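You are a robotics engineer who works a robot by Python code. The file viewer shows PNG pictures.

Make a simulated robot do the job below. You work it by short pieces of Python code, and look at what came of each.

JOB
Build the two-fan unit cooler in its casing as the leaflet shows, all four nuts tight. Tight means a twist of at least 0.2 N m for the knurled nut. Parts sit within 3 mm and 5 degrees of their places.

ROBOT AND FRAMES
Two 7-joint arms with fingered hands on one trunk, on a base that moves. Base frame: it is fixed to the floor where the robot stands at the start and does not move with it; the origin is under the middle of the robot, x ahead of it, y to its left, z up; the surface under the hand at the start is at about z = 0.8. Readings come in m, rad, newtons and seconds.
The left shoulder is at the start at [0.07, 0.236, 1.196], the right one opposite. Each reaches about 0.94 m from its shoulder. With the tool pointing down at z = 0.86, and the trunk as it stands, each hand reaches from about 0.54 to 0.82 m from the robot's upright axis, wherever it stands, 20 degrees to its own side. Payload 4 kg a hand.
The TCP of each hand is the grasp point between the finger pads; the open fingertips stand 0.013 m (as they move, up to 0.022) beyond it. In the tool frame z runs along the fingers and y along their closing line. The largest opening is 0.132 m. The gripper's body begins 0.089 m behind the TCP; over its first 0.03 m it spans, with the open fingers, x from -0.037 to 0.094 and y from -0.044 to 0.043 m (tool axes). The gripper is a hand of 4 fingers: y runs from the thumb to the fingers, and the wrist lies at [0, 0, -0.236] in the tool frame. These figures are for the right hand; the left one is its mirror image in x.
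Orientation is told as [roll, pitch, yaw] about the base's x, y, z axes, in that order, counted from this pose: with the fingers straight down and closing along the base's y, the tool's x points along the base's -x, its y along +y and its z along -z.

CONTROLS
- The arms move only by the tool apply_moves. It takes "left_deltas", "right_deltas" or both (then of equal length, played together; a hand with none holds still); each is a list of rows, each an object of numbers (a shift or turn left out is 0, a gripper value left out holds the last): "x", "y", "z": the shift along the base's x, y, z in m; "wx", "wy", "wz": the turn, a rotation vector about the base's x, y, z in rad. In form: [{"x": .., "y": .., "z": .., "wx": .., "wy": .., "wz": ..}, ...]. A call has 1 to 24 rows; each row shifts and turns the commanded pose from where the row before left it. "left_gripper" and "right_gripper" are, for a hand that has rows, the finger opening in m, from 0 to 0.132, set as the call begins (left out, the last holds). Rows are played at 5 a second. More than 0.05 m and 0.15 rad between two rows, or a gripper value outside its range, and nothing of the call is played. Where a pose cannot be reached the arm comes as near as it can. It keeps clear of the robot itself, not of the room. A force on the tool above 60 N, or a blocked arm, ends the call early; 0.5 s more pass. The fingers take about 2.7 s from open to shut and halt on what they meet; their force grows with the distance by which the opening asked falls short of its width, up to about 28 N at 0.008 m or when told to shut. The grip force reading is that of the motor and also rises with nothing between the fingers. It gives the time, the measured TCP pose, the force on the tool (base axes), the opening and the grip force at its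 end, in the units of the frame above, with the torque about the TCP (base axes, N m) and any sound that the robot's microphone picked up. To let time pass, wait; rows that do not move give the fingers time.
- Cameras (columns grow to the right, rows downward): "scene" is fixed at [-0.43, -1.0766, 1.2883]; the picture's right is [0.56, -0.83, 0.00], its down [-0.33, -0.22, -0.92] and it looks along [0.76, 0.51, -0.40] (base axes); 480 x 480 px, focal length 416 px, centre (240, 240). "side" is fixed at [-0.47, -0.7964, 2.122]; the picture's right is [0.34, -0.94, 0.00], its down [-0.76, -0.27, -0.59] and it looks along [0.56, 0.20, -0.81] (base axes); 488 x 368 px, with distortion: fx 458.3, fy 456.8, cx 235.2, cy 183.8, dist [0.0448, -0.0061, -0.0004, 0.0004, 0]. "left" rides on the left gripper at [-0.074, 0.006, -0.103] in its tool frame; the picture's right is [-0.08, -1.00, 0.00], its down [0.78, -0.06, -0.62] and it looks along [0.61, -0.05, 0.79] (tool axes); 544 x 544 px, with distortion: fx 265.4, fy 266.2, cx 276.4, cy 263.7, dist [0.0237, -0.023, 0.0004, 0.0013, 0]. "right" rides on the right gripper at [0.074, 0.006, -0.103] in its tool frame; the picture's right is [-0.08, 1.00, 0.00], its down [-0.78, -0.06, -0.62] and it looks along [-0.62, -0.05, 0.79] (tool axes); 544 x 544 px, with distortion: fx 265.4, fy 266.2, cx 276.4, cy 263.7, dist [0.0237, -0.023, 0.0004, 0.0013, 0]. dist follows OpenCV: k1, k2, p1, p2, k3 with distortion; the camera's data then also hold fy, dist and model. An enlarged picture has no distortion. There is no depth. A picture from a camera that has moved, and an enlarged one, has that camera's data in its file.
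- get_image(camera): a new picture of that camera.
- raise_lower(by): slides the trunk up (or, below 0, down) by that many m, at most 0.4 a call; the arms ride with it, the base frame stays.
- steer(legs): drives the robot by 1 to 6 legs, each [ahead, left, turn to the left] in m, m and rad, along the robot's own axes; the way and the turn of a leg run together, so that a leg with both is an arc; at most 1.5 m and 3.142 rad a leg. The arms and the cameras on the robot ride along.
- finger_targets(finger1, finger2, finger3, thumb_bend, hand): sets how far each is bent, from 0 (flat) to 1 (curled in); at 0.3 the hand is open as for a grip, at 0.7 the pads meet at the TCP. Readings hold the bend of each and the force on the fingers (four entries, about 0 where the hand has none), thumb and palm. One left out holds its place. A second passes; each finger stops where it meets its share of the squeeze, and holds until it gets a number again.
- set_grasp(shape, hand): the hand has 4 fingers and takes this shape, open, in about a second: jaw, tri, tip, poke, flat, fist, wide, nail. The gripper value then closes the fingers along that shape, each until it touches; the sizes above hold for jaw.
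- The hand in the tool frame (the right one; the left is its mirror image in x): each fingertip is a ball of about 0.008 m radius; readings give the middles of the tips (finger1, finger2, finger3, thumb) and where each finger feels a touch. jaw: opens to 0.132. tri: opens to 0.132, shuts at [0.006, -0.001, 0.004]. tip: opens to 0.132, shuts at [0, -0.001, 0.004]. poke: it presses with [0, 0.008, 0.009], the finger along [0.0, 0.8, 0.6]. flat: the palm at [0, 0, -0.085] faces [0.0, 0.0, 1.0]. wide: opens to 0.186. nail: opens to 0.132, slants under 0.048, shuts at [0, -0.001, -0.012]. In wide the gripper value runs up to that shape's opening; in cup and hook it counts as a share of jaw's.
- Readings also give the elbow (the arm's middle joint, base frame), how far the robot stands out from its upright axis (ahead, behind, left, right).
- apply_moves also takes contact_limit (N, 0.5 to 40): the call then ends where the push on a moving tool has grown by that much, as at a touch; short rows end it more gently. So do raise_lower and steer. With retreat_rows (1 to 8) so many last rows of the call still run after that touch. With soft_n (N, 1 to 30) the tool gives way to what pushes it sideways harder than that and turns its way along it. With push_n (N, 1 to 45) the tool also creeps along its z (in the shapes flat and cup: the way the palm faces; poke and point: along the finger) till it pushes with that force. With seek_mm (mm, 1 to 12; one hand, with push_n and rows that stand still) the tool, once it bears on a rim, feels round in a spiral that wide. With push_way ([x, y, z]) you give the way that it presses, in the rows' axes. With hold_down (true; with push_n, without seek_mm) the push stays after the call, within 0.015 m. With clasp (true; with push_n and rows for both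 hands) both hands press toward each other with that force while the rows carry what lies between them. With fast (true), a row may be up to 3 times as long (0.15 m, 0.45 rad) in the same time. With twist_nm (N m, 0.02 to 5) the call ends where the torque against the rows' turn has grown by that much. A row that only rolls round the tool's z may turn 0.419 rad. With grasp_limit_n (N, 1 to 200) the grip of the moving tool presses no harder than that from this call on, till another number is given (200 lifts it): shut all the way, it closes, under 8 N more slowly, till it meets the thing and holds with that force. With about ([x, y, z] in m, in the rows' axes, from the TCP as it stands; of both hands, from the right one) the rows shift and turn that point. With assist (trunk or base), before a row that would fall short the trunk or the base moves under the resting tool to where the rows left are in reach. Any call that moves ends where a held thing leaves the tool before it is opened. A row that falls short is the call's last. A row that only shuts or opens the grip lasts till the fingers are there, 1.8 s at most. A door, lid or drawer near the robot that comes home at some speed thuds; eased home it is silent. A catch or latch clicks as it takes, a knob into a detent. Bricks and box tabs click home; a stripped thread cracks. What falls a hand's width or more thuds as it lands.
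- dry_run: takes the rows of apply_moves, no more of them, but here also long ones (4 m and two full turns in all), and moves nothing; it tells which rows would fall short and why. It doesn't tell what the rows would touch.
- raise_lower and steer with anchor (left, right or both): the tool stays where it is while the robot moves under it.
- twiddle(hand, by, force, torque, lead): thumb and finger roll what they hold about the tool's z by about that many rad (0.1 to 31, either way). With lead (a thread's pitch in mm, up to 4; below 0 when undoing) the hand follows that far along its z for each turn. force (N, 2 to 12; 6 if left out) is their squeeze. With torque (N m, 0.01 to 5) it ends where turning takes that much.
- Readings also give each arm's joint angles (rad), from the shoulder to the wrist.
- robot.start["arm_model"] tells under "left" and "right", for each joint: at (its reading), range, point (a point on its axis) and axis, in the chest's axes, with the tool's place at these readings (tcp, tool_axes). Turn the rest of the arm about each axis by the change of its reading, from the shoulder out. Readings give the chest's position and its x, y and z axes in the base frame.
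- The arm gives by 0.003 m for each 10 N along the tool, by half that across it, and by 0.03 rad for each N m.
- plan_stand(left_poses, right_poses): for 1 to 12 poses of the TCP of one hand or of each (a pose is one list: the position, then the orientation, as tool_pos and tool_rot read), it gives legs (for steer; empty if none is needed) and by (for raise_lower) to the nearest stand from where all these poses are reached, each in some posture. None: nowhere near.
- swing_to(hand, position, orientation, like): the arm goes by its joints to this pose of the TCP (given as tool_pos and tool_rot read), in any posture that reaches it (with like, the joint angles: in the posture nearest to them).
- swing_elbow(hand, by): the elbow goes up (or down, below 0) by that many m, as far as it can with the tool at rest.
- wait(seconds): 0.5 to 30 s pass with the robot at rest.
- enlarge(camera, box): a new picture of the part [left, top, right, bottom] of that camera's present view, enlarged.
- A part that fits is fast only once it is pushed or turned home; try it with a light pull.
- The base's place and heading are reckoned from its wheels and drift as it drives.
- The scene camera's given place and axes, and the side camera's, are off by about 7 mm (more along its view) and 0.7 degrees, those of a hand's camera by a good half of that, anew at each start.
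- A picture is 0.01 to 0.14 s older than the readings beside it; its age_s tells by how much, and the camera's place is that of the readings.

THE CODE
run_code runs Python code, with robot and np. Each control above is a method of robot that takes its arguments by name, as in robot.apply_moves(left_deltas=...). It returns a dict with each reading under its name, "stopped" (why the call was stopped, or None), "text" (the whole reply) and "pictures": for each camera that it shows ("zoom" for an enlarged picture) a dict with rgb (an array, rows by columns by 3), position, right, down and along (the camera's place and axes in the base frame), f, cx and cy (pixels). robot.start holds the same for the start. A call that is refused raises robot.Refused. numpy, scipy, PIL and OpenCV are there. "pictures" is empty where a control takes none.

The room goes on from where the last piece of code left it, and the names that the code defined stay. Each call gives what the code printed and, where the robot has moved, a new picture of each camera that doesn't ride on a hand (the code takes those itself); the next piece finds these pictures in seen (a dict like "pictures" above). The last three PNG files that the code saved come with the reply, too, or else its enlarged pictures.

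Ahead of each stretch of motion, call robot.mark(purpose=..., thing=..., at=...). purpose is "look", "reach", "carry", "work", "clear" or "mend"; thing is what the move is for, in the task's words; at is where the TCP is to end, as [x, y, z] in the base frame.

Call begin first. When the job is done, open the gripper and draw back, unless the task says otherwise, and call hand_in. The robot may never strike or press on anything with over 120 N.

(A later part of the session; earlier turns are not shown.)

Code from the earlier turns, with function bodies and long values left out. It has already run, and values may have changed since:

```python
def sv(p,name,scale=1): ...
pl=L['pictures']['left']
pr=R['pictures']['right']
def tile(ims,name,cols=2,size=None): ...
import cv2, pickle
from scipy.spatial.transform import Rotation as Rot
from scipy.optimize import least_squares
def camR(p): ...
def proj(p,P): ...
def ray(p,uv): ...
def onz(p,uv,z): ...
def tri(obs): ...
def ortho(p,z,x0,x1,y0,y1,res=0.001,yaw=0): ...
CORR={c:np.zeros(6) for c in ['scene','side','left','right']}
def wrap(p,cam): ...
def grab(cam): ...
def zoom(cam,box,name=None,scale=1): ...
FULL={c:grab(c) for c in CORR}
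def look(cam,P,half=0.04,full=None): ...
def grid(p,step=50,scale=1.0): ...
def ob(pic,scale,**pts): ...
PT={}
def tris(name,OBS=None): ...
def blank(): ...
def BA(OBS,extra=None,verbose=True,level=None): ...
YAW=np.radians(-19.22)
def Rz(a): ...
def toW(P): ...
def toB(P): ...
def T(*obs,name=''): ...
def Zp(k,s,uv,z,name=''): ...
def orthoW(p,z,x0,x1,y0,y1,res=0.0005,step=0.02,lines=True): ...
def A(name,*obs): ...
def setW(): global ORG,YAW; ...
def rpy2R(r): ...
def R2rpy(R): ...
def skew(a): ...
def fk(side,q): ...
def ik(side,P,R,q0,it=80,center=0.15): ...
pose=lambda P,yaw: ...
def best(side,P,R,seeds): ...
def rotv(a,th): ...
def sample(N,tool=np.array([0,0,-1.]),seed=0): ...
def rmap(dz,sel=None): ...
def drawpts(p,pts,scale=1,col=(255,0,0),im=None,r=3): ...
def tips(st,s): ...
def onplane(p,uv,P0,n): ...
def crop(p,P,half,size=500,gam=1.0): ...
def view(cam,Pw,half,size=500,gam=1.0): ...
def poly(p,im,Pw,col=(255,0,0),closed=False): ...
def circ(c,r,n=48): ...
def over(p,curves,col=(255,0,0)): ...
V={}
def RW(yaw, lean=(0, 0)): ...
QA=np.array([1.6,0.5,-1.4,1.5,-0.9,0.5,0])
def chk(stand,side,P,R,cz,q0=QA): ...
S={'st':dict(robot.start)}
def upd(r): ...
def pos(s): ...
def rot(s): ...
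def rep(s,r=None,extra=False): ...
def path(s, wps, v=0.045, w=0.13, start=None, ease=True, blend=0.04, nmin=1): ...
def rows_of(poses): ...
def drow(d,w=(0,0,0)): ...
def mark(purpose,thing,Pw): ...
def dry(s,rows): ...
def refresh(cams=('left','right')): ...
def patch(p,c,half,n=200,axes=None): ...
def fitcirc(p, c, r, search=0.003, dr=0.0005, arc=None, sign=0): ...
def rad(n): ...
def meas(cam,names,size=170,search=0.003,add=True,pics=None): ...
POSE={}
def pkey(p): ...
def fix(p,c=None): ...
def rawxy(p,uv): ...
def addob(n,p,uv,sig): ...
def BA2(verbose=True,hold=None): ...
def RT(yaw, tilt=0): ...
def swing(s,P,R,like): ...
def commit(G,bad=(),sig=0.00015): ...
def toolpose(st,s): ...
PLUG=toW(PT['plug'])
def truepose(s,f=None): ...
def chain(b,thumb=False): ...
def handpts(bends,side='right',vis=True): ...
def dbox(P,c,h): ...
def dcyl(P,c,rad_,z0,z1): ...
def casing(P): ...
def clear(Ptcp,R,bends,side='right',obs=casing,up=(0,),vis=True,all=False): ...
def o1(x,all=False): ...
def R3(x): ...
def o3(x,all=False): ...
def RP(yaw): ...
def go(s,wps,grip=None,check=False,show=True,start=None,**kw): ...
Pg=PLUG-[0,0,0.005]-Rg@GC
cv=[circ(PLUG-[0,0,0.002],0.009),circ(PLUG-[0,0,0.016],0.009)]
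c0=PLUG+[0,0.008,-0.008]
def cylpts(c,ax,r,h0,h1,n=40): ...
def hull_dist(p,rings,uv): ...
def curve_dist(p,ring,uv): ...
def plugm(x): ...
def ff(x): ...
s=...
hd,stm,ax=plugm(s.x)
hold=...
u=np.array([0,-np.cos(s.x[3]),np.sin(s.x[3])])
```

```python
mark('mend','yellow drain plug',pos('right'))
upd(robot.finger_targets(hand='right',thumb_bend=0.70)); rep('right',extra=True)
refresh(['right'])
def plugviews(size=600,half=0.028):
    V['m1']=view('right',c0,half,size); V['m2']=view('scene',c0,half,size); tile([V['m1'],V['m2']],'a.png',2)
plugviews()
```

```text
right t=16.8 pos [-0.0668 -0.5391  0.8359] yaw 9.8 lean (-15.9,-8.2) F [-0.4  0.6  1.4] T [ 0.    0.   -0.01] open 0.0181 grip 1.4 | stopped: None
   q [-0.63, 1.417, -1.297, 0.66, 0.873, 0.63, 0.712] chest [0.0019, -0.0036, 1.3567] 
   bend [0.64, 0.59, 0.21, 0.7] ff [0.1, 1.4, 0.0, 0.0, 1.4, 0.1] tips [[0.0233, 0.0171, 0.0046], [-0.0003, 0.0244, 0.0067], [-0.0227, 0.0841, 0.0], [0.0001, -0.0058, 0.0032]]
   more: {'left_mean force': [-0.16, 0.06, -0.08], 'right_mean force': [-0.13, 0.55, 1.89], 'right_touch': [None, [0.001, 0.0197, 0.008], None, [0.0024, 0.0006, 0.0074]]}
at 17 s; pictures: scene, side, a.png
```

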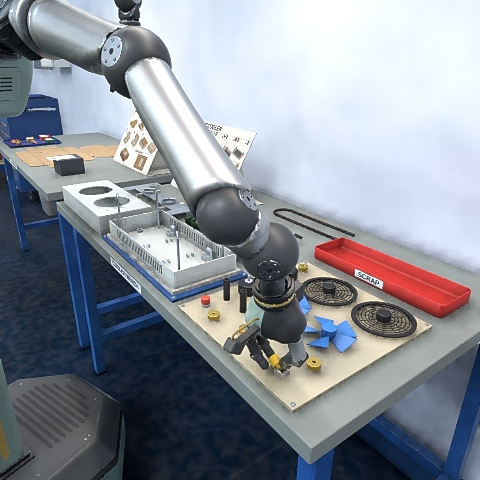

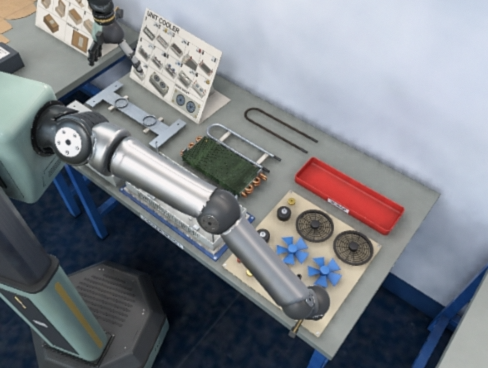

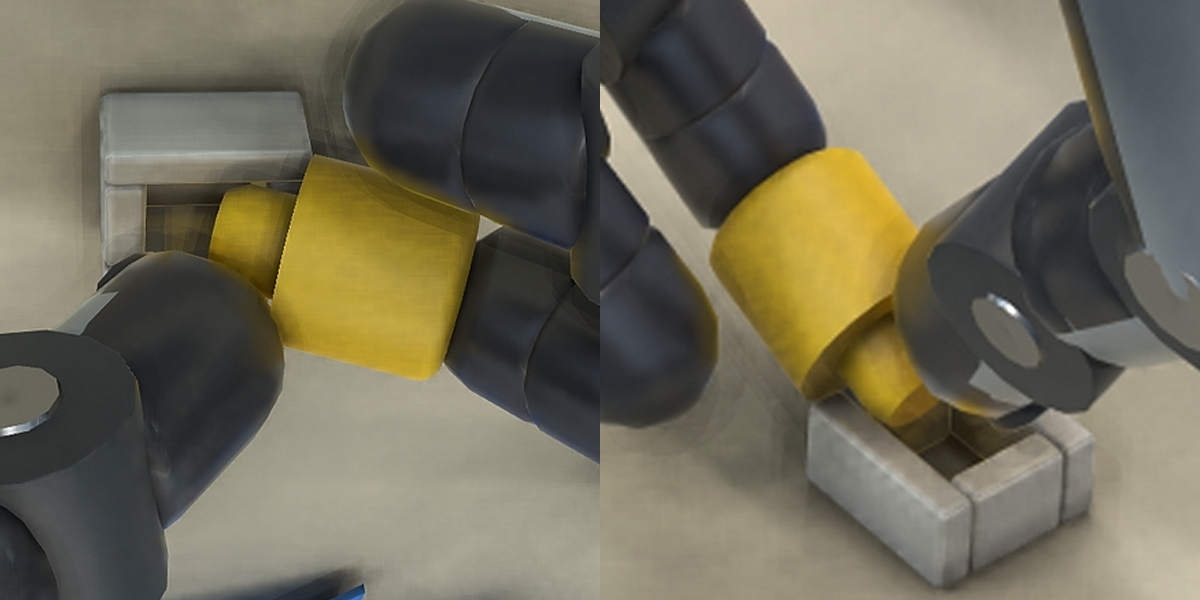

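```python
Pt,Rt=toolpose(S['st'],'right'); print('cam in tool',(FULL['right']['p0']-Pt)@Rt)
upd(robot.finger_targets(hand='right',thumb_bend=0.58)); rep('right',extra=True)
refresh(['right']); plugviews()
Pt,Rt=toolpose(S['st'],'right'); print('cam in tool',(FULL['right']['p0']-Pt)@Rt); print(toW(tips(S['st'],'right')))
```

```text
cam in tool [ 0.0727  0.0056 -0.1017]
right t=17.7 pos [-0.0667 -0.539   0.8359] yaw 9.8 lean (-15.8,-8.1) F [-0.5  0.3  1. ] T [ 0.02  0.01 -0.02] open 0.0356 grip 0.6 | stopped: None
   q [-0.63, 1.417, -1.297, 0.661, 0.873, 0.628, 0.712] chest [0.0018, -0.0036, 1.3567] 
   bend [0.64, 0.59, 0.2, 0.6] ff [0.0, 0.6, 0.0, 0.0, 0.0, 0.0] tips [[0.0233, 0.0171, 0.0046], [-0.0003, 0.0244, 0.0067], [-0.0227, 0.0841, 0.0], [-0.0003, -0.0269, 0.0038]]
   more: {'left_mean force': [-0.16, 0.25, -0.07], 'right_mean force': [0.21, -0.08, 0.11], 'right_touch': [None, [0.001, 0.0203, 0.0079], None, None]}
cam in tool [ 0.0729  0.0055 -0.1015]
[[-0.0905 -0.5247  0.8264]
 [-0.0688 -0.5141  0.832 ]
 [-0.0595 -0.4535  0.8507]
 [-0.0609 -0.5648  0.8298]]
at 18 s; pictures: scene, side, a.png
```

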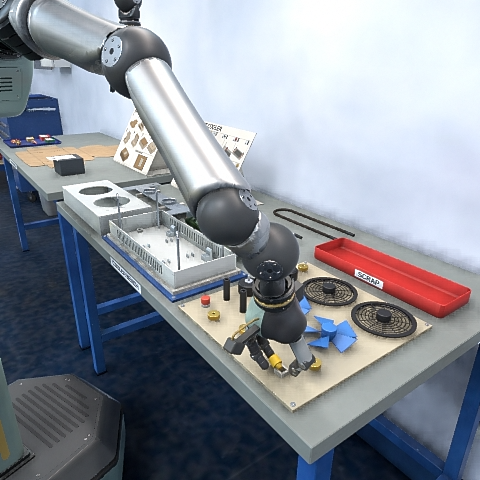

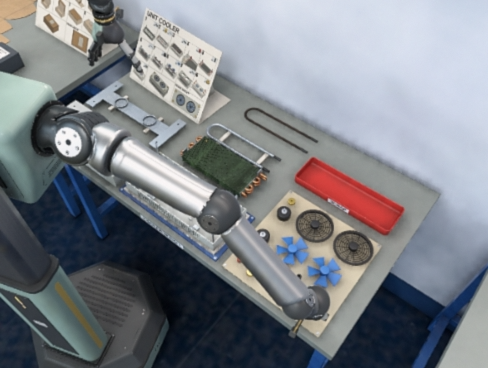

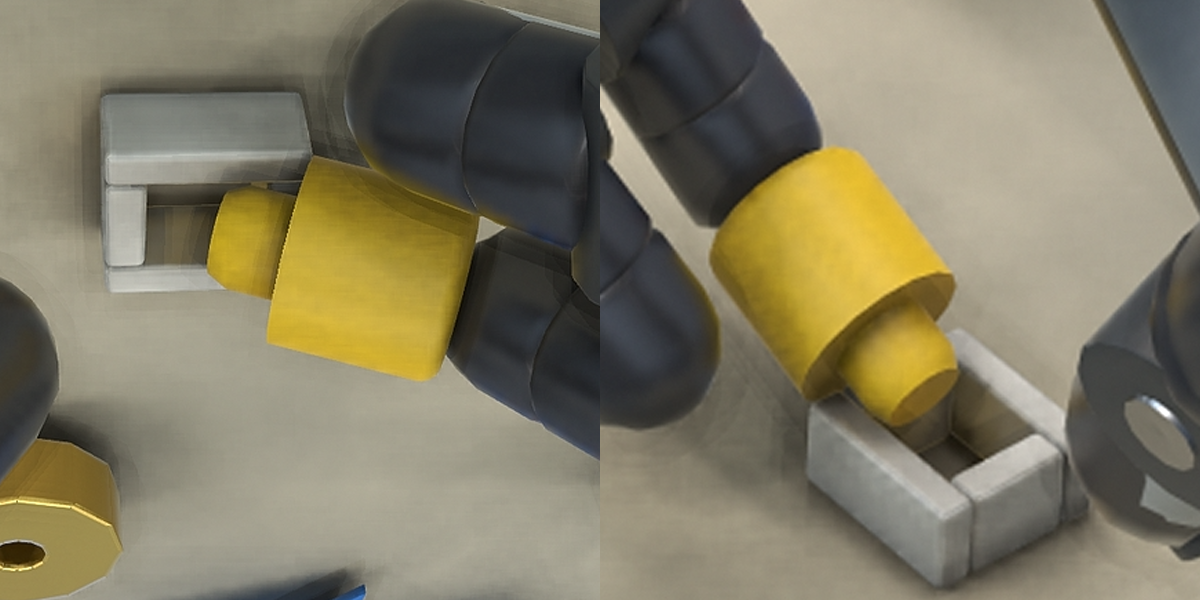

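```python
def setpose(cam,obs,sigp=0.001,sigr=0.001):
    # correct the present hand-camera pose from known points: obs=[(pic,uv,Pw)]
    key=pkey(obs[0][0]); data=[(p,rawxy(p,uv),toB(P)) for p,uv,P in obs]
    def f(k):
        c=CORR[cam]+k; R=Rot.from_rotvec(c[:3]).as_matrix(); r=[]
        for p,xy,X in data:
            q=R@(p['R0']@(X-p['p0'])-c[3:]); r+=list((q[:2]-xy*q[2])/0.00015)
        return np.r_[r,k[:3]/sigr,k[3:]/sigp]
    s=least_squares(f,np.zeros(6),x_scale=0.001,loss='soft_l1',f_scale=3); POSE[key]=s.x; return s.x,s.fun[:-6]*0.15
h={}
for nm,uv in [('NR',(947,520)),('FR',(1093,430)),('NL',(808,407)),('FL',(955,330))]:
    h[nm]=toW(onz(fix(V['m2']),np.array(uv)-[600,0],0.8195)); print(nm,h[nm])
G={}; G['right'],ims=meas('right',['bNR','nut3'],search=0.004)
print(setpose('right',[(p,uv,toW(PT[n])) for n,p,uv in G['right']]))
def ymask(p):
    im=p['rgb'].astype(float); return (im[...,0]-im[...,2]>70)&(im[...,2]<0.45*im[...,0])
def edge_pts(p,excl=None):
    m=ymask(p).astype(np.uint8); n,lab,stt,cen=cv2.connectedComponentsWithStats(m); k=1+np.argmin(np.linalg.norm(cen[1:]-np.array(m.shape)/2,axis=1)-stt[1:,4]/100); m=(lab==k).astype(np.uint8)
    dark=cv2.dilate((p['rgb'].max(2)<75).astype(np.uint8),np.ones((21,21)))
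    C=max(cv2.findContours(m,cv2.RETR_EXTERNAL,cv2.CHAIN_APPROX_NONE)[0],key=len)[::6,0]
    return np.array([c+0.5 for c in C if not dark[c[1],c[0]]])
E={k:edge_pts(V[k]) for k in['m1','m2']}
def plugm(x):
    ax=np.array([np.sin(x[4]),np.sin(x[3])*np.cos(x[4]),np.cos(x[3])*np.cos(x[4])])
    hd=cylpts(x[:3],ax,0.009,0,x[5]-0.0017,60)+cylpts(x[:3],ax,0.0085,x[5]-0.0005,x[5]-0.0005,60)[:1]+cylpts(x[:3],ax,0.0073,x[5],x[5],60)[:1]
    stm=cylpts(x[:3],ax,x[6],0,-x[7]+0.002,60)+cylpts(x[:3],ax,x[8],-x[7],-x[7],60)[:1]
    return hd,stm,ax
def ff(x):
    hd,stm,ax=plugm(x); return np.concatenate([np.maximum(hull_dist(V[k],hd,E[k]),hull_dist(V[k],stm,E[k])) for k in E])
def njac(ff,st): return lambda x:np.array([(ff(x+e)-ff(x-e))/(2*e.max()) for e in np.diag(st)]).T
s=least_squares(ff,[-0.066,-0.533,0.825,1.15,0,0.016,0.0048,0.0065,0.004],jac=njac(ff,[5e-5]*3+[3e-3]*2+[5e-5]*4),x_scale=[.001]*3+[.05]*2+[.001]*4,loss='soft_l1')
print(s.x,np.degrees(s.x[3:5]),np.sqrt(np.mean(s.fun**2))); XP=s.x.copy(); hd,stm,ax=plugm(s.x)
tile([over(V[k],hd+stm+hold) for k in ['m1','m2']],'a.png',2)
MOUNT={'right':(np.array([0.074,0.006,-0.103]),[]),'left':(np.array([-0.074,0.006,-0.103]),[])}
def camrel(s,st,f):
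    P,R=toolpose(st,s); return (f['p0']-P)@R, f['R0']@R
for s_,st_,f_ in [('right',robot.start,wrap(pr,'right')),('left',robot.start,wrap(pl,'left')),('right',S['st'],FULL['right']),('left',S['st'],FULL['left'])]: print(s_,*camrel(s_,st_,f_))
```

```text
NR [-0.0745 -0.5504  0.8195]
FR [-0.0553 -0.5491  0.8195]
NL [-0.0748 -0.5313  0.8195]
FL [-0.0565 -0.5311  0.8195]
right bNR [-0.9  0.8]; right nut3 [-2.3  0.2]; 
(array([ 0.0001, -0.0001,  0.0002,  0.    ,  0.001 , -0.0007]), array([-0.0436,  0.0132,  0.0442,  0.0089]))
[-0.067  -0.5309  0.8248  0.921  -0.1259  0.0143  0.0048  0.0064  0.0064] [52.7713 -7.2145] 8.127880090765684
right [ 0.0742  0.0054 -0.103 ] [[-0.0748  0.9972  0.0006]
 [-0.7849 -0.0585 -0.6169]
 [-0.6151 -0.0466  0.787 ]]
left [-0.075   0.0069 -0.1037] [[-0.079  -0.9969 -0.0014]
 [ 0.7853 -0.0613 -0.616 ]
 [ 0.614  -0.0498  0.7877]]
right [ 0.0729  0.0055 -0.1015] [[-0.0769  0.997  -0.0012]
 [-0.7847 -0.0612 -0.6169]
 [-0.6151 -0.0465  0.7871]]
left [-0.0757  0.0059 -0.1041] [[-0.0781 -0.9969 -0.001 ]
 [ 0.7837 -0.0608 -0.6182]
 [ 0.6163 -0.0491  0.786 ]]
at 18 s; pictures: a.png
```

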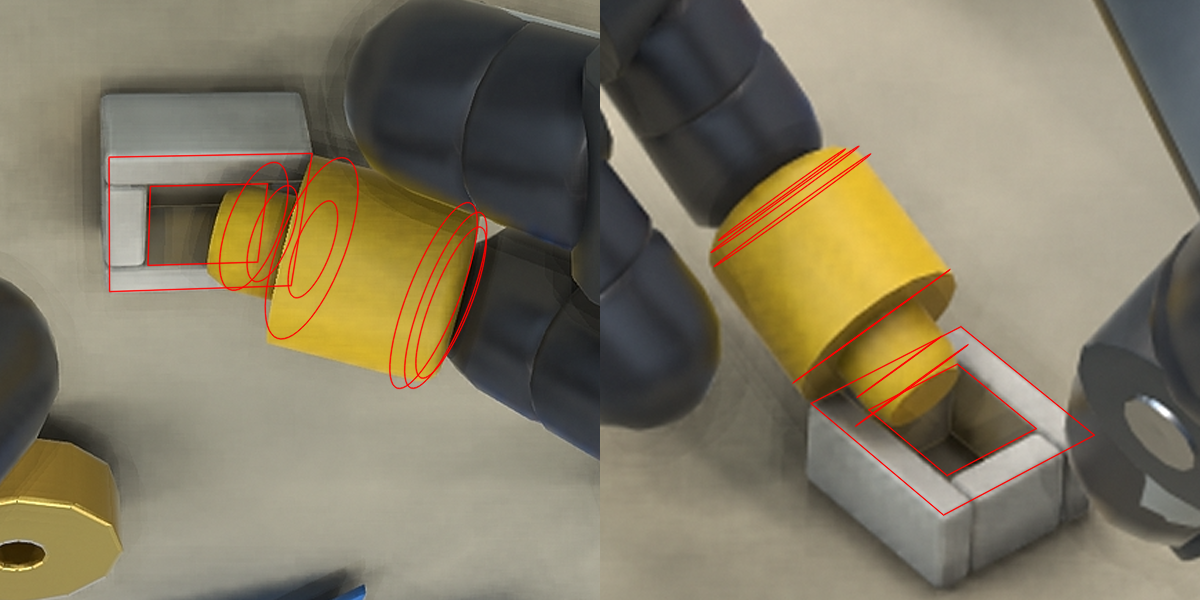

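```python
def ff(x):
    hd,stm,ax=plugm(x)
    return np.r_[curve_dist(V['m2'],hd[0],[(205,396),(226,345),(270,301),(320,276),(351,272),(354,292),(337,318)]),
      curve_dist(V['m2'],stm[2],[(293,422),(305,393),(335,371),(357,370),(345,398),(315,420)]),
      hull_dist(V['m2'],hd,[(111,258),(150,318),(190,378),(262,157),(305,212),(345,263),(122,225),(230,147)]),
      hull_dist(V['m2'],stm,[(246,372),(268,403),(325,310),(345,338)]),
      hull_dist(V['m1'],hd,[(313,157),(268,343),(340,360),(425,379),(440,365),(460,290),(476,220),(295,200),(277,280)]),
      hull_dist(V['m1'],stm,[(207,262),(215,222),(240,186),(232,289),(265,298)])]
s=least_squares(ff,[-0.066,-0.533,0.825,1.2,0,0.016,0.0048,0.0065,0.004],jac=njac(ff,[5e-5]*3+[3e-3]*2+[5e-5]*4),x_scale=[.001]*3+[.05]*2+[.001]*4,loss='soft_l1')
print(s.x,np.degrees(s.x[3:5]),np.sqrt(np.mean(s.fun**2))); XP=s.x.copy(); hd,stm,ax=plugm(s.x)
tile([over(V[k],hd+stm+hold) for k in ['m1','m2']],'a.png',2)
CAMT={}
for s_,sg in (('right',1),('left',-1)):
    M=np.array([[-0.0772,0.997*sg,0.0],[-0.7846*sg,-0.0606,-0.617],[-0.615*sg,-0.048,0.787]]); U,_,Vt=np.linalg.svd(M); CAMT[s_]=(np.array([0.0743*sg,0.006,-0.103]),U@Vt)
def truepose(s,f=None):
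    f=f or FULL[s]; b=fix(f); c=CORR[s]; Rn=Rot.from_rotvec(c[:3]).as_matrix().T@camR(b); pn=b['position']-Rn.T@c[3:]
    R=Rn.T@CAMT[s][1]; return toW(pn-R@CAMT[s][0]),Rz(YAW).T@R
Pt,Rt=truepose('right'); print('true',Pt,'read',pos('right'))
u=np.array([0,-np.cos(s.x[3]),np.sin(s.x[3])])
for t in Pt+np.array(S['st']['right_fingertips'])@Rt.T: print(t,'axial %.4f lateral %.4f x %.4f'%((t-s.x[:3])@ax,(t-s.x[:3])@u,t[0]-s.x[0]))
print('touch',Pt+Rt@[0.001,0.0203,0.0079],'lower edge',s.x[:3]-0.009*u,'stem root low',s.x[:3]-0.0048*u)
```

```text
[-0.0681 -0.5332  0.8259  1.2172 -0.0067  0.0157  0.0047  0.0071  0.004 ] [69.7399 -0.3829] 1.5565598438955592
true [-0.0649 -0.539   0.8362] read [-0.0667 -0.539   0.8359]
[-0.0887 -0.5247  0.8267] axial 0.0084 lateral -0.0022 x -0.0206
[-0.067  -0.5141  0.8323] axial 0.0202 lateral -0.0006 x 0.0011
[-0.0578 -0.4535  0.8511] axial 0.0835 lateral -0.0040 x 0.0103
[-0.059  -0.5648  0.83  ] axial -0.0283 lateral 0.0148 x 0.0091
touch [-0.0672 -0.5181  0.8304] lower edge [-0.0681 -0.5301  0.8174] stem root low [-0.0681 -0.5316  0.8214]
at 18 s; pictures: a.png
```

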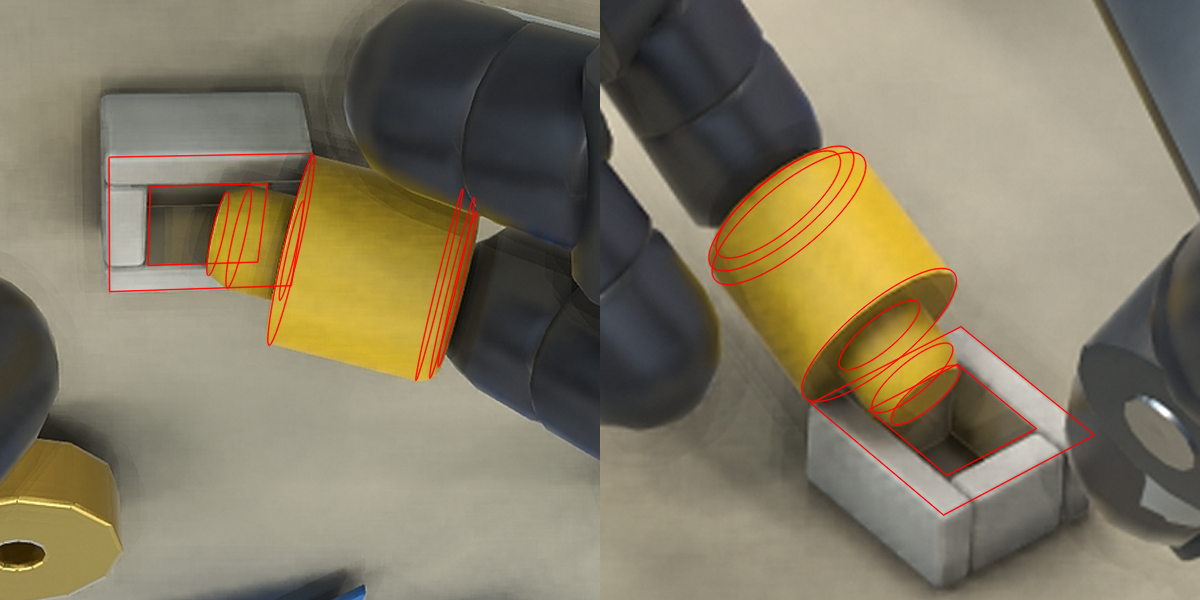

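```python
def rel(s,ds,grip=None,show=True,ws=None,**kw):
    rows=[drow(d,(0,0,0) if ws is None else ws[i]) for i,d in enumerate(ds)]
    a={s+'_deltas':rows}; a.update(kw)
    if grip is not None: a[s+'_gripper']=grip
    r=upd(robot.apply_moves(**a))
    if show: rep(s)
    return r
mark('mend','yellow drain plug',pos('right')+[0,-0.0062,0.0045])
rel('right',[(0,-0.0012,0.0009),(0,-0.0012,0.0009),(0,-0.0013,0.0009),(0,-0.0013,0.0009),(0,-0.0012,0.0009)],show=False); rep('right',extra=True)
refresh(['right']); c0=PLUG+[0,0.004,-0.008]; plugviews()
```

```text
right t=19.0 pos [-0.0654 -0.5467  0.841 ] yaw 9.8 lean (-15.8,-8.1) F [0.9 1.9 1. ] T [ 0.02 -0.   -0.01] open 0.0357 grip 1.1 | stopped: None
   q [-0.648, 1.386, -1.265, 0.586, 0.892, 0.674, 0.742] chest [0.0018, -0.0034, 1.3567] 
   bend [0.64, 0.58, 0.2, 0.6] ff [0.1, 1.8, 0.1, 0.1, 0.0, 0.0] tips [[0.0233, 0.0171, 0.0046], [0.0007, 0.0255, 0.0063], [-0.0227, 0.0841, 0.0], [-0.0003, -0.0269, 0.0038]]
   more: {'right_touch': [None, [0.002, 0.0231, 0.0094], None, None], "right joints allow a turn about the tool's z of": [2.618, -4.014]}
at 19 s; pictures: scene, side, a.png
```

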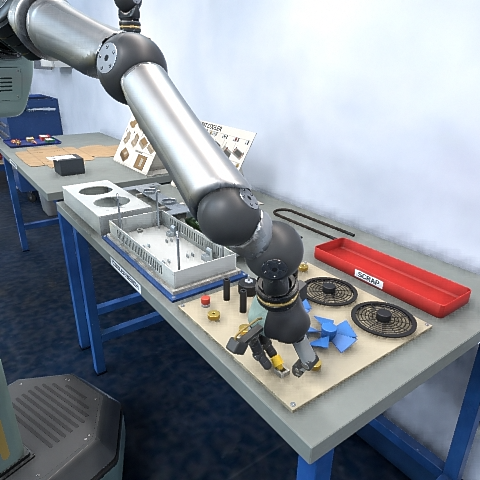

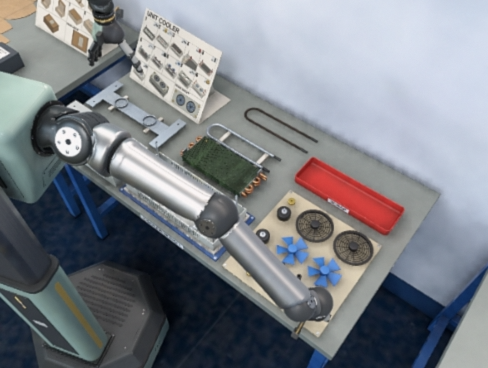

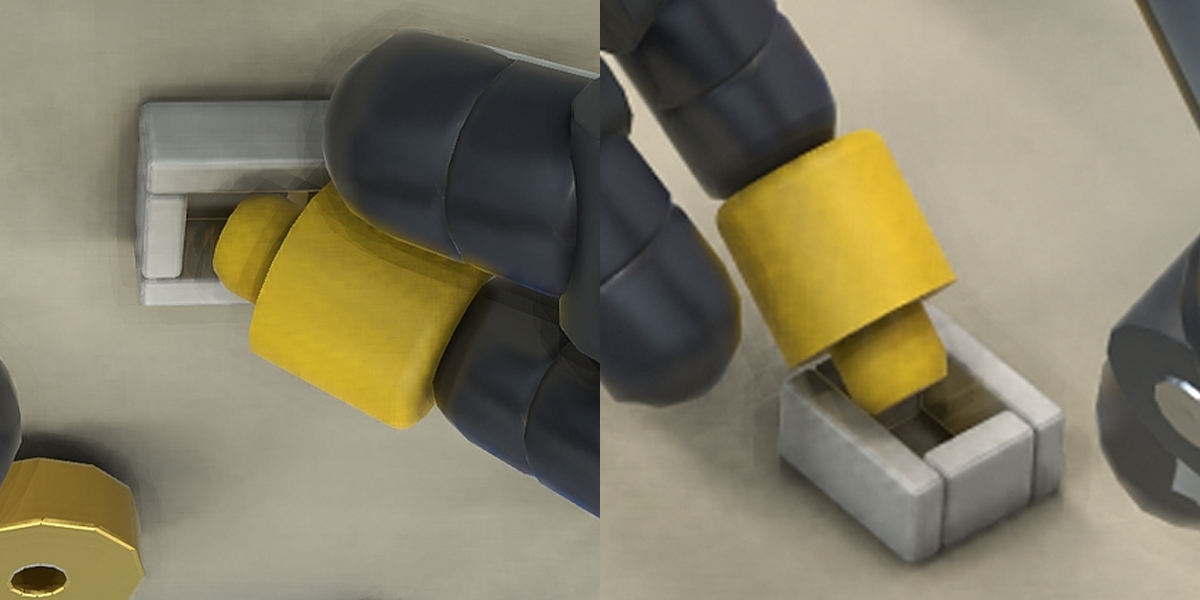

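```python
mark('mend','yellow drain plug',pos('right')+[0,-0.005,0.003])
rel('right',[(0,-0.0012,0.0009),(0,-0.0012,0.0008),(0,-0.0013,0.0007),(0,-0.0013,0.0006)],show=False); rep('right',extra=True)
refresh(['right']); plugviews()
```

```text
right t=20.9 pos [-0.0658 -0.5515  0.8453] yaw 9.8 lean (-15.8,-8.1) F [-0.1  0.3 -0.3] T [ 0.02 -0.   -0.01] open 0.0358 grip 0.0 | stopped: None
   q [-0.66, 1.374, -1.246, 0.552, 0.901, 0.695, 0.756] chest [0.0018, -0.0038, 1.3567] 
   bend [0.64, 0.59, 0.2, 0.6] ff [0.0, 0.1, 0.0, 0.0, 0.0, 0.0] tips [[0.0233, 0.0171, 0.0046], [0.0001, 0.0243, 0.007], [-0.0227, 0.0841, 0.0], [-0.0003, -0.0269, 0.0038]]
   more: {"right joints allow a turn about the tool's z of": [2.618, -4.014]}
at 21 s; pictures: scene, side, a.png
```

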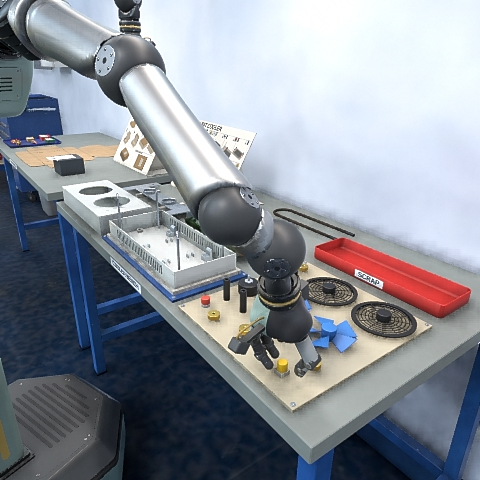

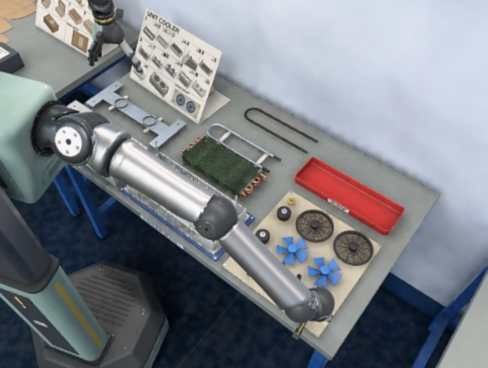

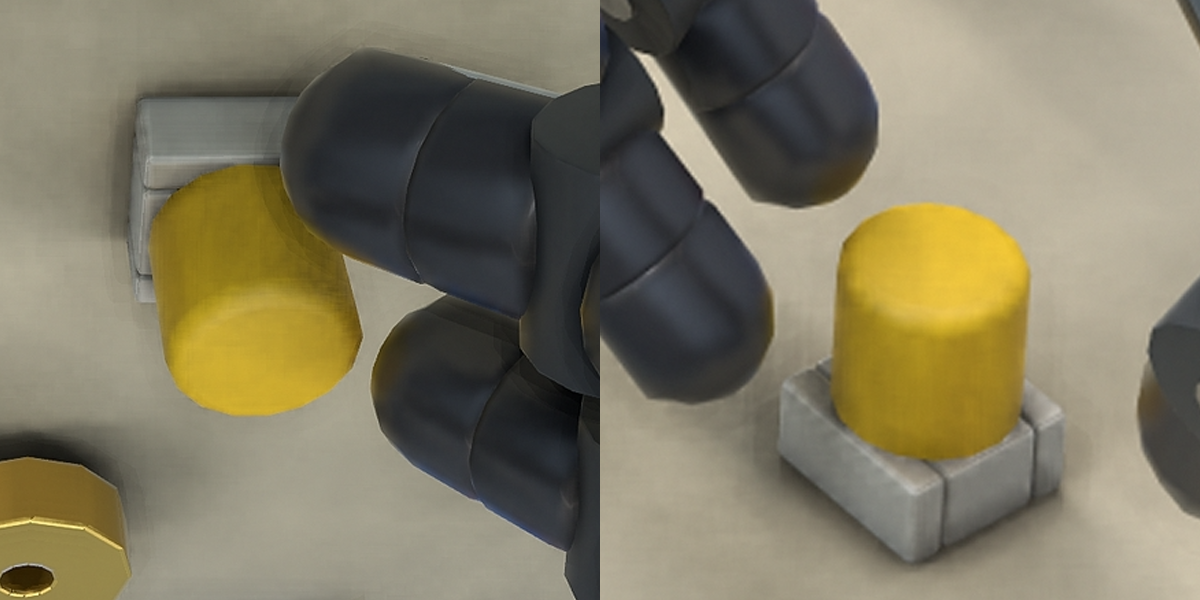

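```python
def azim(p,c):
    d=toW(fix(p)['position'])-c; return np.degrees(np.arctan2(d[1],d[0]))
def fitcyl(p,c,r,top=True,search=0.004,dr=0,span=80):
    a=azim(p,c)+(180 if top else 0); return fitcirc(p,c,r,search,dr,arc=(a-span,a+span))
c1=fitcyl(V['m2'],PLUG-[0,0,0.0017],0.009)[0]; c2=fitcyl(V['m2'],PLUG-[0,0,0.016],0.009,False)[0]; print(c1,c2)
PL2=np.r_[(c1[:2]+c2[:2])/2,PLUG[2]]
G={}; G['right'],ims=meas('right',['bNR','nut3'],search=0.004)
print(setpose('right',[(p,uv,toW(PT[n])) for n,p,uv in G['right']]))
c3=fitcyl(V['m1'],PLUG-[0,0,0.0017],0.009)[0]; print(c3)
Pt,Rt=truepose('right'); print(Pt,pos('right'))
GC=np.array([0,-0.001,0.005]); Pg=np.r_[c3[:2],PLUG[2]-0.0055]-Rt@GC; print('target',Pg)
mark('mend','yellow drain plug',Pg)
d=Pg-Pt
rel('right',[d*[0.4,0.45,0.05],d*[0.4,0.35,0.3],d*[0.2,0.15,0.4],d*[0,0.05,0.25]],show=False)
upd(robot.finger_targets(hand='right',finger2=0.665,thumb_bend=0.655)); rep('right',extra=True)
refresh(['right']); plugviews()
```

```text
[-0.0648 -0.5407  0.8342] [-0.0649 -0.5406  0.8199]
right bNR [-0.9 -0.6]; right nut3 [-0.9 -0.9]; 
(array([-0.0001, -0.0003,  0.0003,  0.0007,  0.0006,  0.0006]), array([-0.062 ,  0.0741,  0.0769, -0.0611]))
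[-0.0641 -0.54    0.8342]
[-0.0658 -0.5508  0.8438] [-0.0658 -0.5515  0.8453]
target [-0.0656 -0.5398  0.8353]
right t=23.5 pos [-0.0659 -0.5384  0.8356] yaw 9.9 lean (-15.9,-8.2) F [-0.   0.1  0.8] T [ 0.01 -0.02 -0.01] open 0.0274 grip 1.2 | stopped: None
   q [-0.632, 1.422, -1.295, 0.672, 0.867, 0.625, 0.707] chest [0.0018, -0.0037, 1.3567] 
   bend [0.64, 0.65, 0.2, 0.65] ff [0.1, 1.4, 0.1, 0.0, 1.6, 0.1] tips [[0.0233, 0.0171, 0.0046], [-0.0007, 0.0147, 0.0065], [-0.0227, 0.0841, 0.0], [0.0002, -0.0175, 0.0028]]
   more: {'left_mean force': [0.16, -0.03, -0.09], 'right_mean force': [-0.1, -0.13, 0.04], 'right_touch': [None, [0.0009, 0.0093, 0.0048], None, [0.0001, -0.0094, 0.0058]]}
at 23 s; pictures: scene, side, a.png
```

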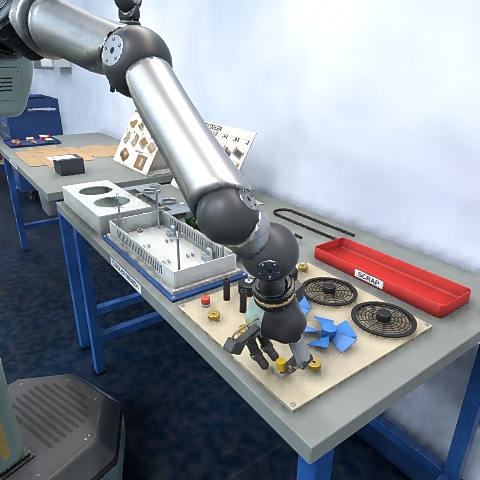

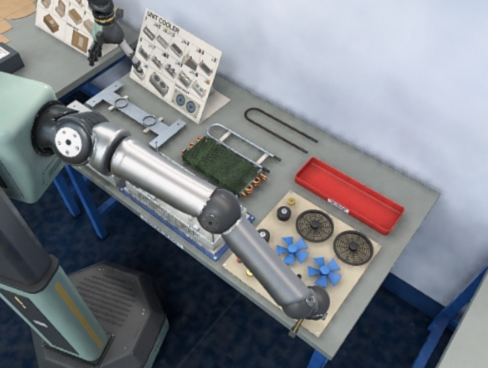

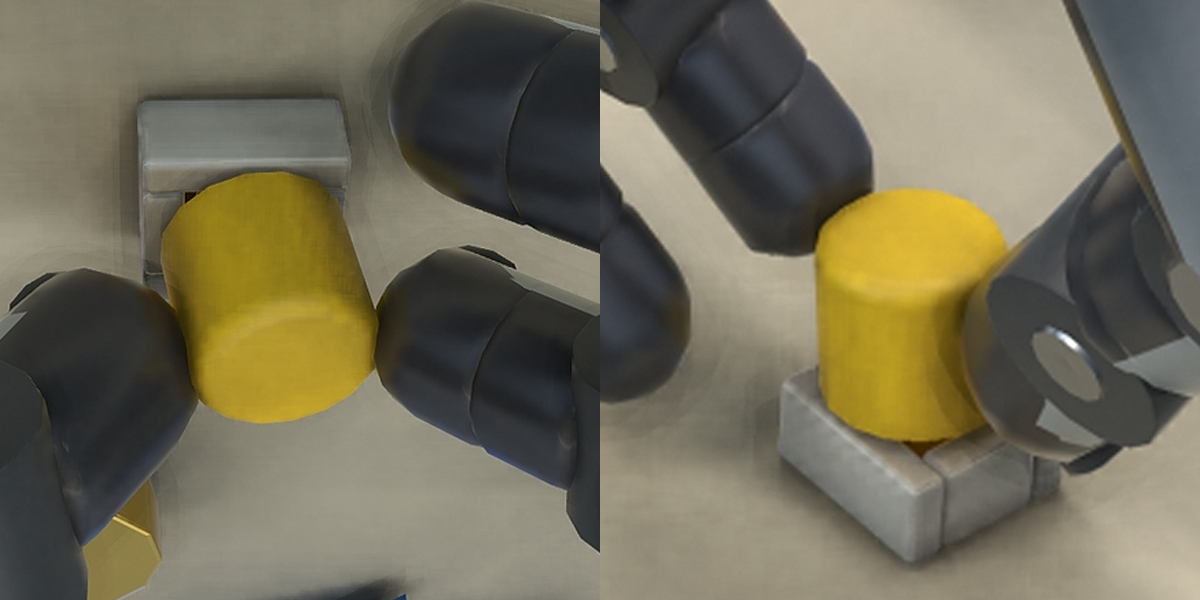

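```python
upd(robot.finger_targets(hand='right',finger2=0.70)); rep('right',extra=True)
refresh(['right']); plugviews()
```

```text
right t=24.8 pos [-0.0659 -0.5382  0.8358] yaw 9.9 lean (-15.8,-8.2) F [-0.   0.4  0.6] T [-0.01  0.04  0.  ] open 0.0288 grip 4.6 | stopped: None
   q [-0.634, 1.422, -1.293, 0.67, 0.869, 0.627, 0.707] chest [0.0018, -0.0035, 1.3567] 
   bend [0.64, 0.67, 0.2, 0.64] ff [0.0, 4.7, 0.0, 0.0, 4.4, 0.1] tips [[0.0233, 0.0171, 0.0046], [0.0005, 0.0127, 0.0066], [-0.0227, 0.0841, 0.0], [-0.0003, -0.0192, 0.0045]]
   more: {'left_mean force': [0.07, 0.17, -0.01], 'right_mean force': [-0.05, 0.38, 0.7], 'right_touch': [None, [0.0015, 0.0059, 0.0048], None, [-0.0004, -0.012, 0.0052]]}
at 25 s; pictures: scene, side, a.png
```

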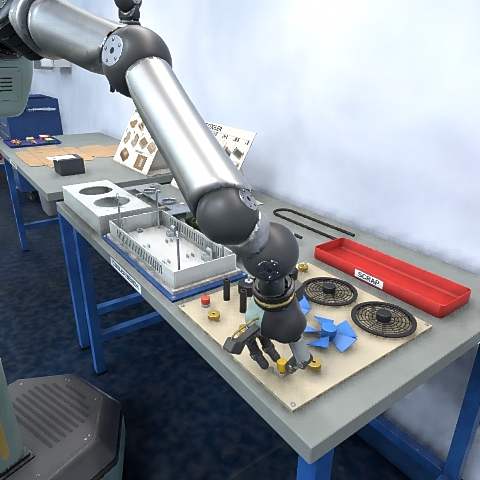

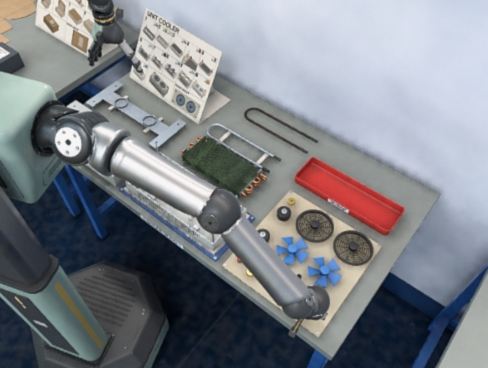

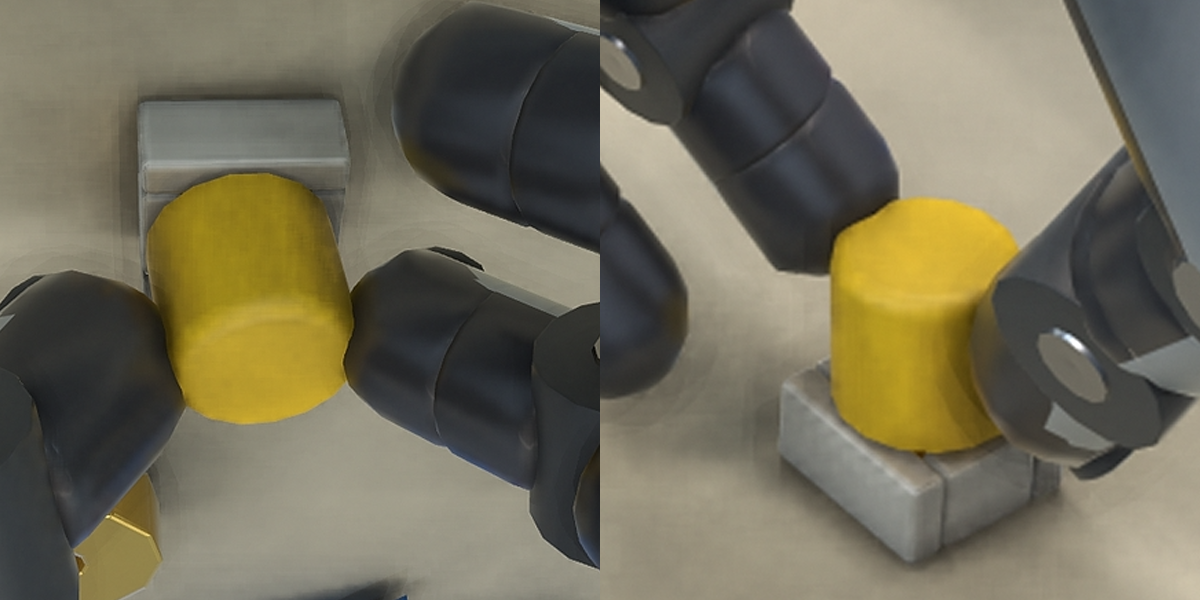

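```python
P=pos('right'); Rg=rot('right')
def yawed(R,a): return Rz(np.radians(a))@R
DR=toW(PT['drain']); Rd=yawed(Rg,78.7-8)
wp=[(P+[0,0,0.03],Rg),(P+[0.02,0.04,0.14],Rg),((0.1,-0.3,0.99),yawed(Rg,25)),((0.05,0,0.98),yawed(Rg,60)),((0,0.165,0.95),Rd),((0,0.18,0.845),Rd)]
print(dry('right',rows_of(path('right',wp,v=0.06,w=0.2))))
mark('carry','yellow drain plug',DR+[0,0,0.016])
rel('right',[(0,0,0.003),(0,0,0.006),(0,0,0.012),(0.003,0.005,0.025),(0.005,0.012,0.035),(0.008,0.018,0.035),(0.006,0.012,0.025),(0.002,0.004,0.01)],show=False); rep('right',extra=True)
print(dry('right',rows_of(path('right',wp[2:],v=0.06,w=0.2))))
refresh(['right']); V['m1']=view('right',pos('right')-[0,0,0.01],0.028,600); V['m2']=view('scene',pos('right')-[0,0,0.01],0.028,600); tile([V['m1'],V['m2']],'a.png',2)
```

```text
right hand would fall short: row 17, 18 (row 17: joint 1, 2 at its end (1 is at the shoulder); short by 0.033 m and 0.0 rad; another posture of the arm reaches the last pose; with assist the robot looks for a place from which the rows are in reach)
right t=26.9 pos [-0.0412 -0.4883  0.9881] yaw 9.9 lean (-15.8,-8.2) F [ 1.1 -0.4 -0.1] T [-0.03  0.02 -0.01] open 0.0284 grip 4.4 | stopped: None
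   q [-0.782, 1.943, -1.557, 1.272, 1.196, 0.326, 0.805] chest [0.0024, -0.0039, 1.358] 
   bend [0.64, 0.67, 0.2, 0.64] ff [0.0, 4.5, 0.0, 0.0, 4.5, 0.1] tips [[0.0233, 0.0171, 0.0046], [0.0, 0.012, 0.0073], [-0.0227, 0.0841, 0.0], [-0.0002, -0.0195, 0.002]]
   more: {'right_touch': [None, [0.0014, 0.0059, 0.0052], None, [0.0006, -0.012, 0.0054]], "right joints allow a turn about the tool's z of": [3.84, -3.84]}
every row is in reach
at 27 s; pictures: scene, side, a.png
```

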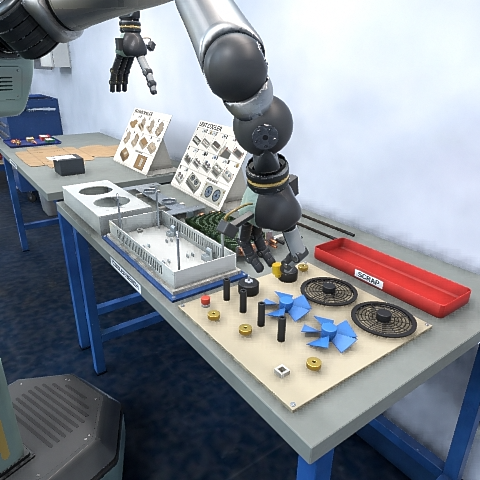

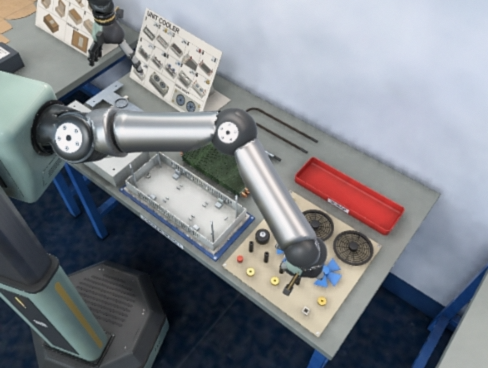

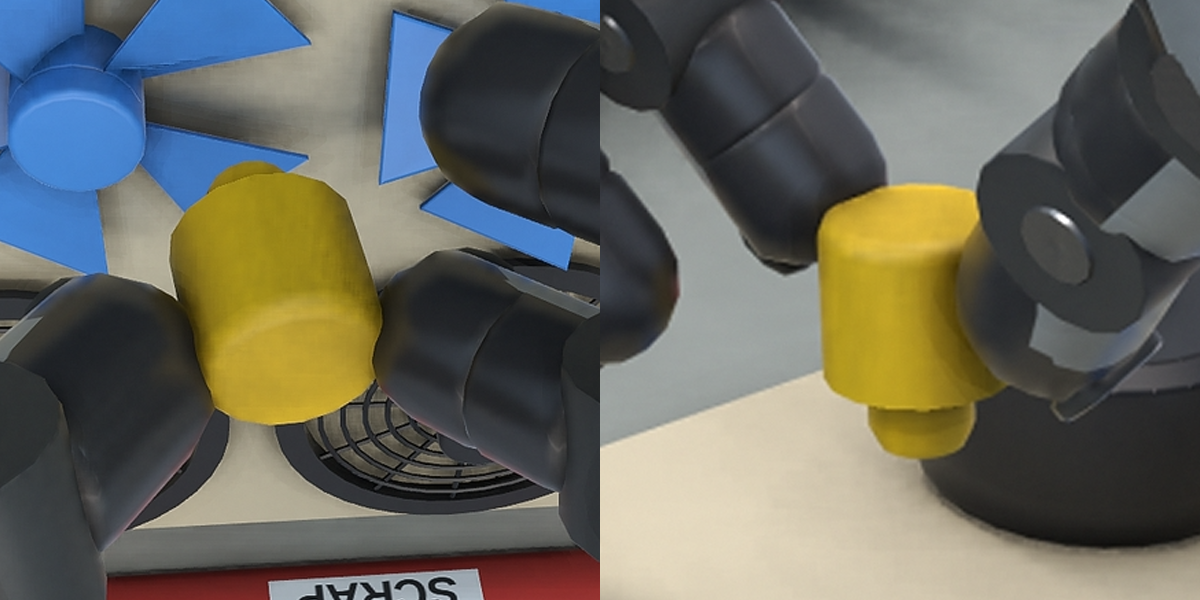

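```python
def chestT():
    st=S['st']; return np.array(st['chest position']),np.array(st['chest axes']).T
def stand_now():
    c,Rc=chestT(); w=toW(c); a=np.degrees(np.arctan2(Rc[1,0],Rc[0,0])-YAW); return (w[0],w[1],a),c[2]
def ikW(s,P,R,q0=QA):
    stand,cz=stand_now(); return chk(stand,s,P,R,cz,q0=np.array(q0,float))
def simswing(s,q1,n=10):
    c,Rc=chestT(); q0=np.array(S['st'][s+'_joint angles'])
    for t in np.linspace(0,1,n+1):
        p,R,pts,ax=fk(s,q0+t*(q1-q0)); z=Rz(YAW).T@Rc@R[:,2]; print('%.1f'%t,toW(c+Rc@p),'tilt %.0f'%np.degrees(np.arccos(-z[2])),'elbow',np.round(toW(c+Rc@pts[3]),2))
q,e,mg,pts=ikW('right',(0.03,0.06,1.0),Rd); print(q,e,mg); simswing('right',q)
blank()
```

```text
[ 1.2456  1.4357 -1.454   2.3164 -1.1769 -0.0098 -0.2109] 3.803578910032007e-16 [1.7214 1.13   1.1116 0.1969 0.2892 1.9974 8.7891]
0.0 [-0.0446 -0.4885  0.9898] tilt 18 elbow [-0.09 -0.28  1.43]
0.1 [-0.0493 -0.4776  0.9397] tilt 20 elbow [-0.11 -0.3   1.42]
0.2 [-0.0487 -0.4392  0.887 ] tilt 20 elbow [-0.13 -0.31  1.42]
0.3 [-0.0397 -0.3747  0.8414] tilt 20 elbow [-0.14 -0.31  1.4 ]
0.4 [-0.0233 -0.2906  0.8124] tilt 20 elbow [-0.15 -0.32  1.39]
0.5 [-0.0041 -0.1972  0.8062] tilt 23 elbow [-0.15 -0.32  1.37]
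0.6 [ 0.0121 -0.1065  0.8232] tilt 26 elbow [-0.14 -0.32  1.35]
0.7 [ 0.0215 -0.0296  0.8583] tilt 29 elbow [-0.13 -0.31  1.34]
0.8 [0.0241 0.0256 0.9035] tilt 28 elbow [-0.11 -0.31  1.33]
0.9 [0.0244 0.0554 0.9514] tilt 25 elbow [-0.1  -0.3   1.33]
1.0 [0.0289 0.0608 0.9984] tilt 18 elbow [-0.08 -0.29  1.34]
at 27 s; pictures: z.png
```

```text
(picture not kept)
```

```python
Rd=yawed(rot('right'),78.7-8)
mark('carry','yellow drain plug',DR+[0,0,0.016])
go('right',[((0.1,-0.3,0.995),yawed(rot('right'),25)),((0.05,0,0.985),yawed(rot('right'),60)),((0.002,0.12,0.95),Rd),((0.002,0.165,0.905),Rd)],v=0.045,w=0.12,check=True); rep('right',extra=True)
refresh(); sv(FULL['right'],'a.png',1.5)
```

```text
right t=31.0 pos [-0.0003  0.1639  0.905 ] yaw 80.4 lean (2.2,-18.0) F [ 0.4 -0.3  0.2] T [ 0.01 -0.01  0.  ] open 0.0285 grip 4.4 | stopped: None
   more: {'right_touch': [None, [0.0012, 0.0064, 0.0053], None, [-0.0001, -0.0118, 0.0047]], "right joints allow a turn about the tool's z of": [0.0, 0.0]}
right t=31.0 pos [-0.0003  0.1639  0.905 ] yaw 80.4 lean (2.2,-18.0) F [ 0.4 -0.3  0.2] T [ 0.01 -0.01  0.  ] open 0.0285 grip 4.4 | stopped: None
   q [-1.162, 2.557, 0.297, 2.262, -0.194, -0.234, 0.152] chest [0.0039, -0.0006, 1.3566] 
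   bend [0.64, 0.67, 0.2, 0.64] ff [0.0, 4.1, 0.1, 0.1, 4.2, 0.0] tips [[0.0233, 0.0171, 0.0046], [0.0, 0.012, 0.0073], [-0.0227, 0.0841, 0.0], [-0.0002, -0.0195, 0.002]]
   more: {'right_touch': [None, [0.0012, 0.0064, 0.0053], None, [-0.0001, -0.0118, 0.0047]], "right joints allow a turn about the tool's z of": [0.0, 0.0]}
at 31 s; pictures: scene, side, a.png
```

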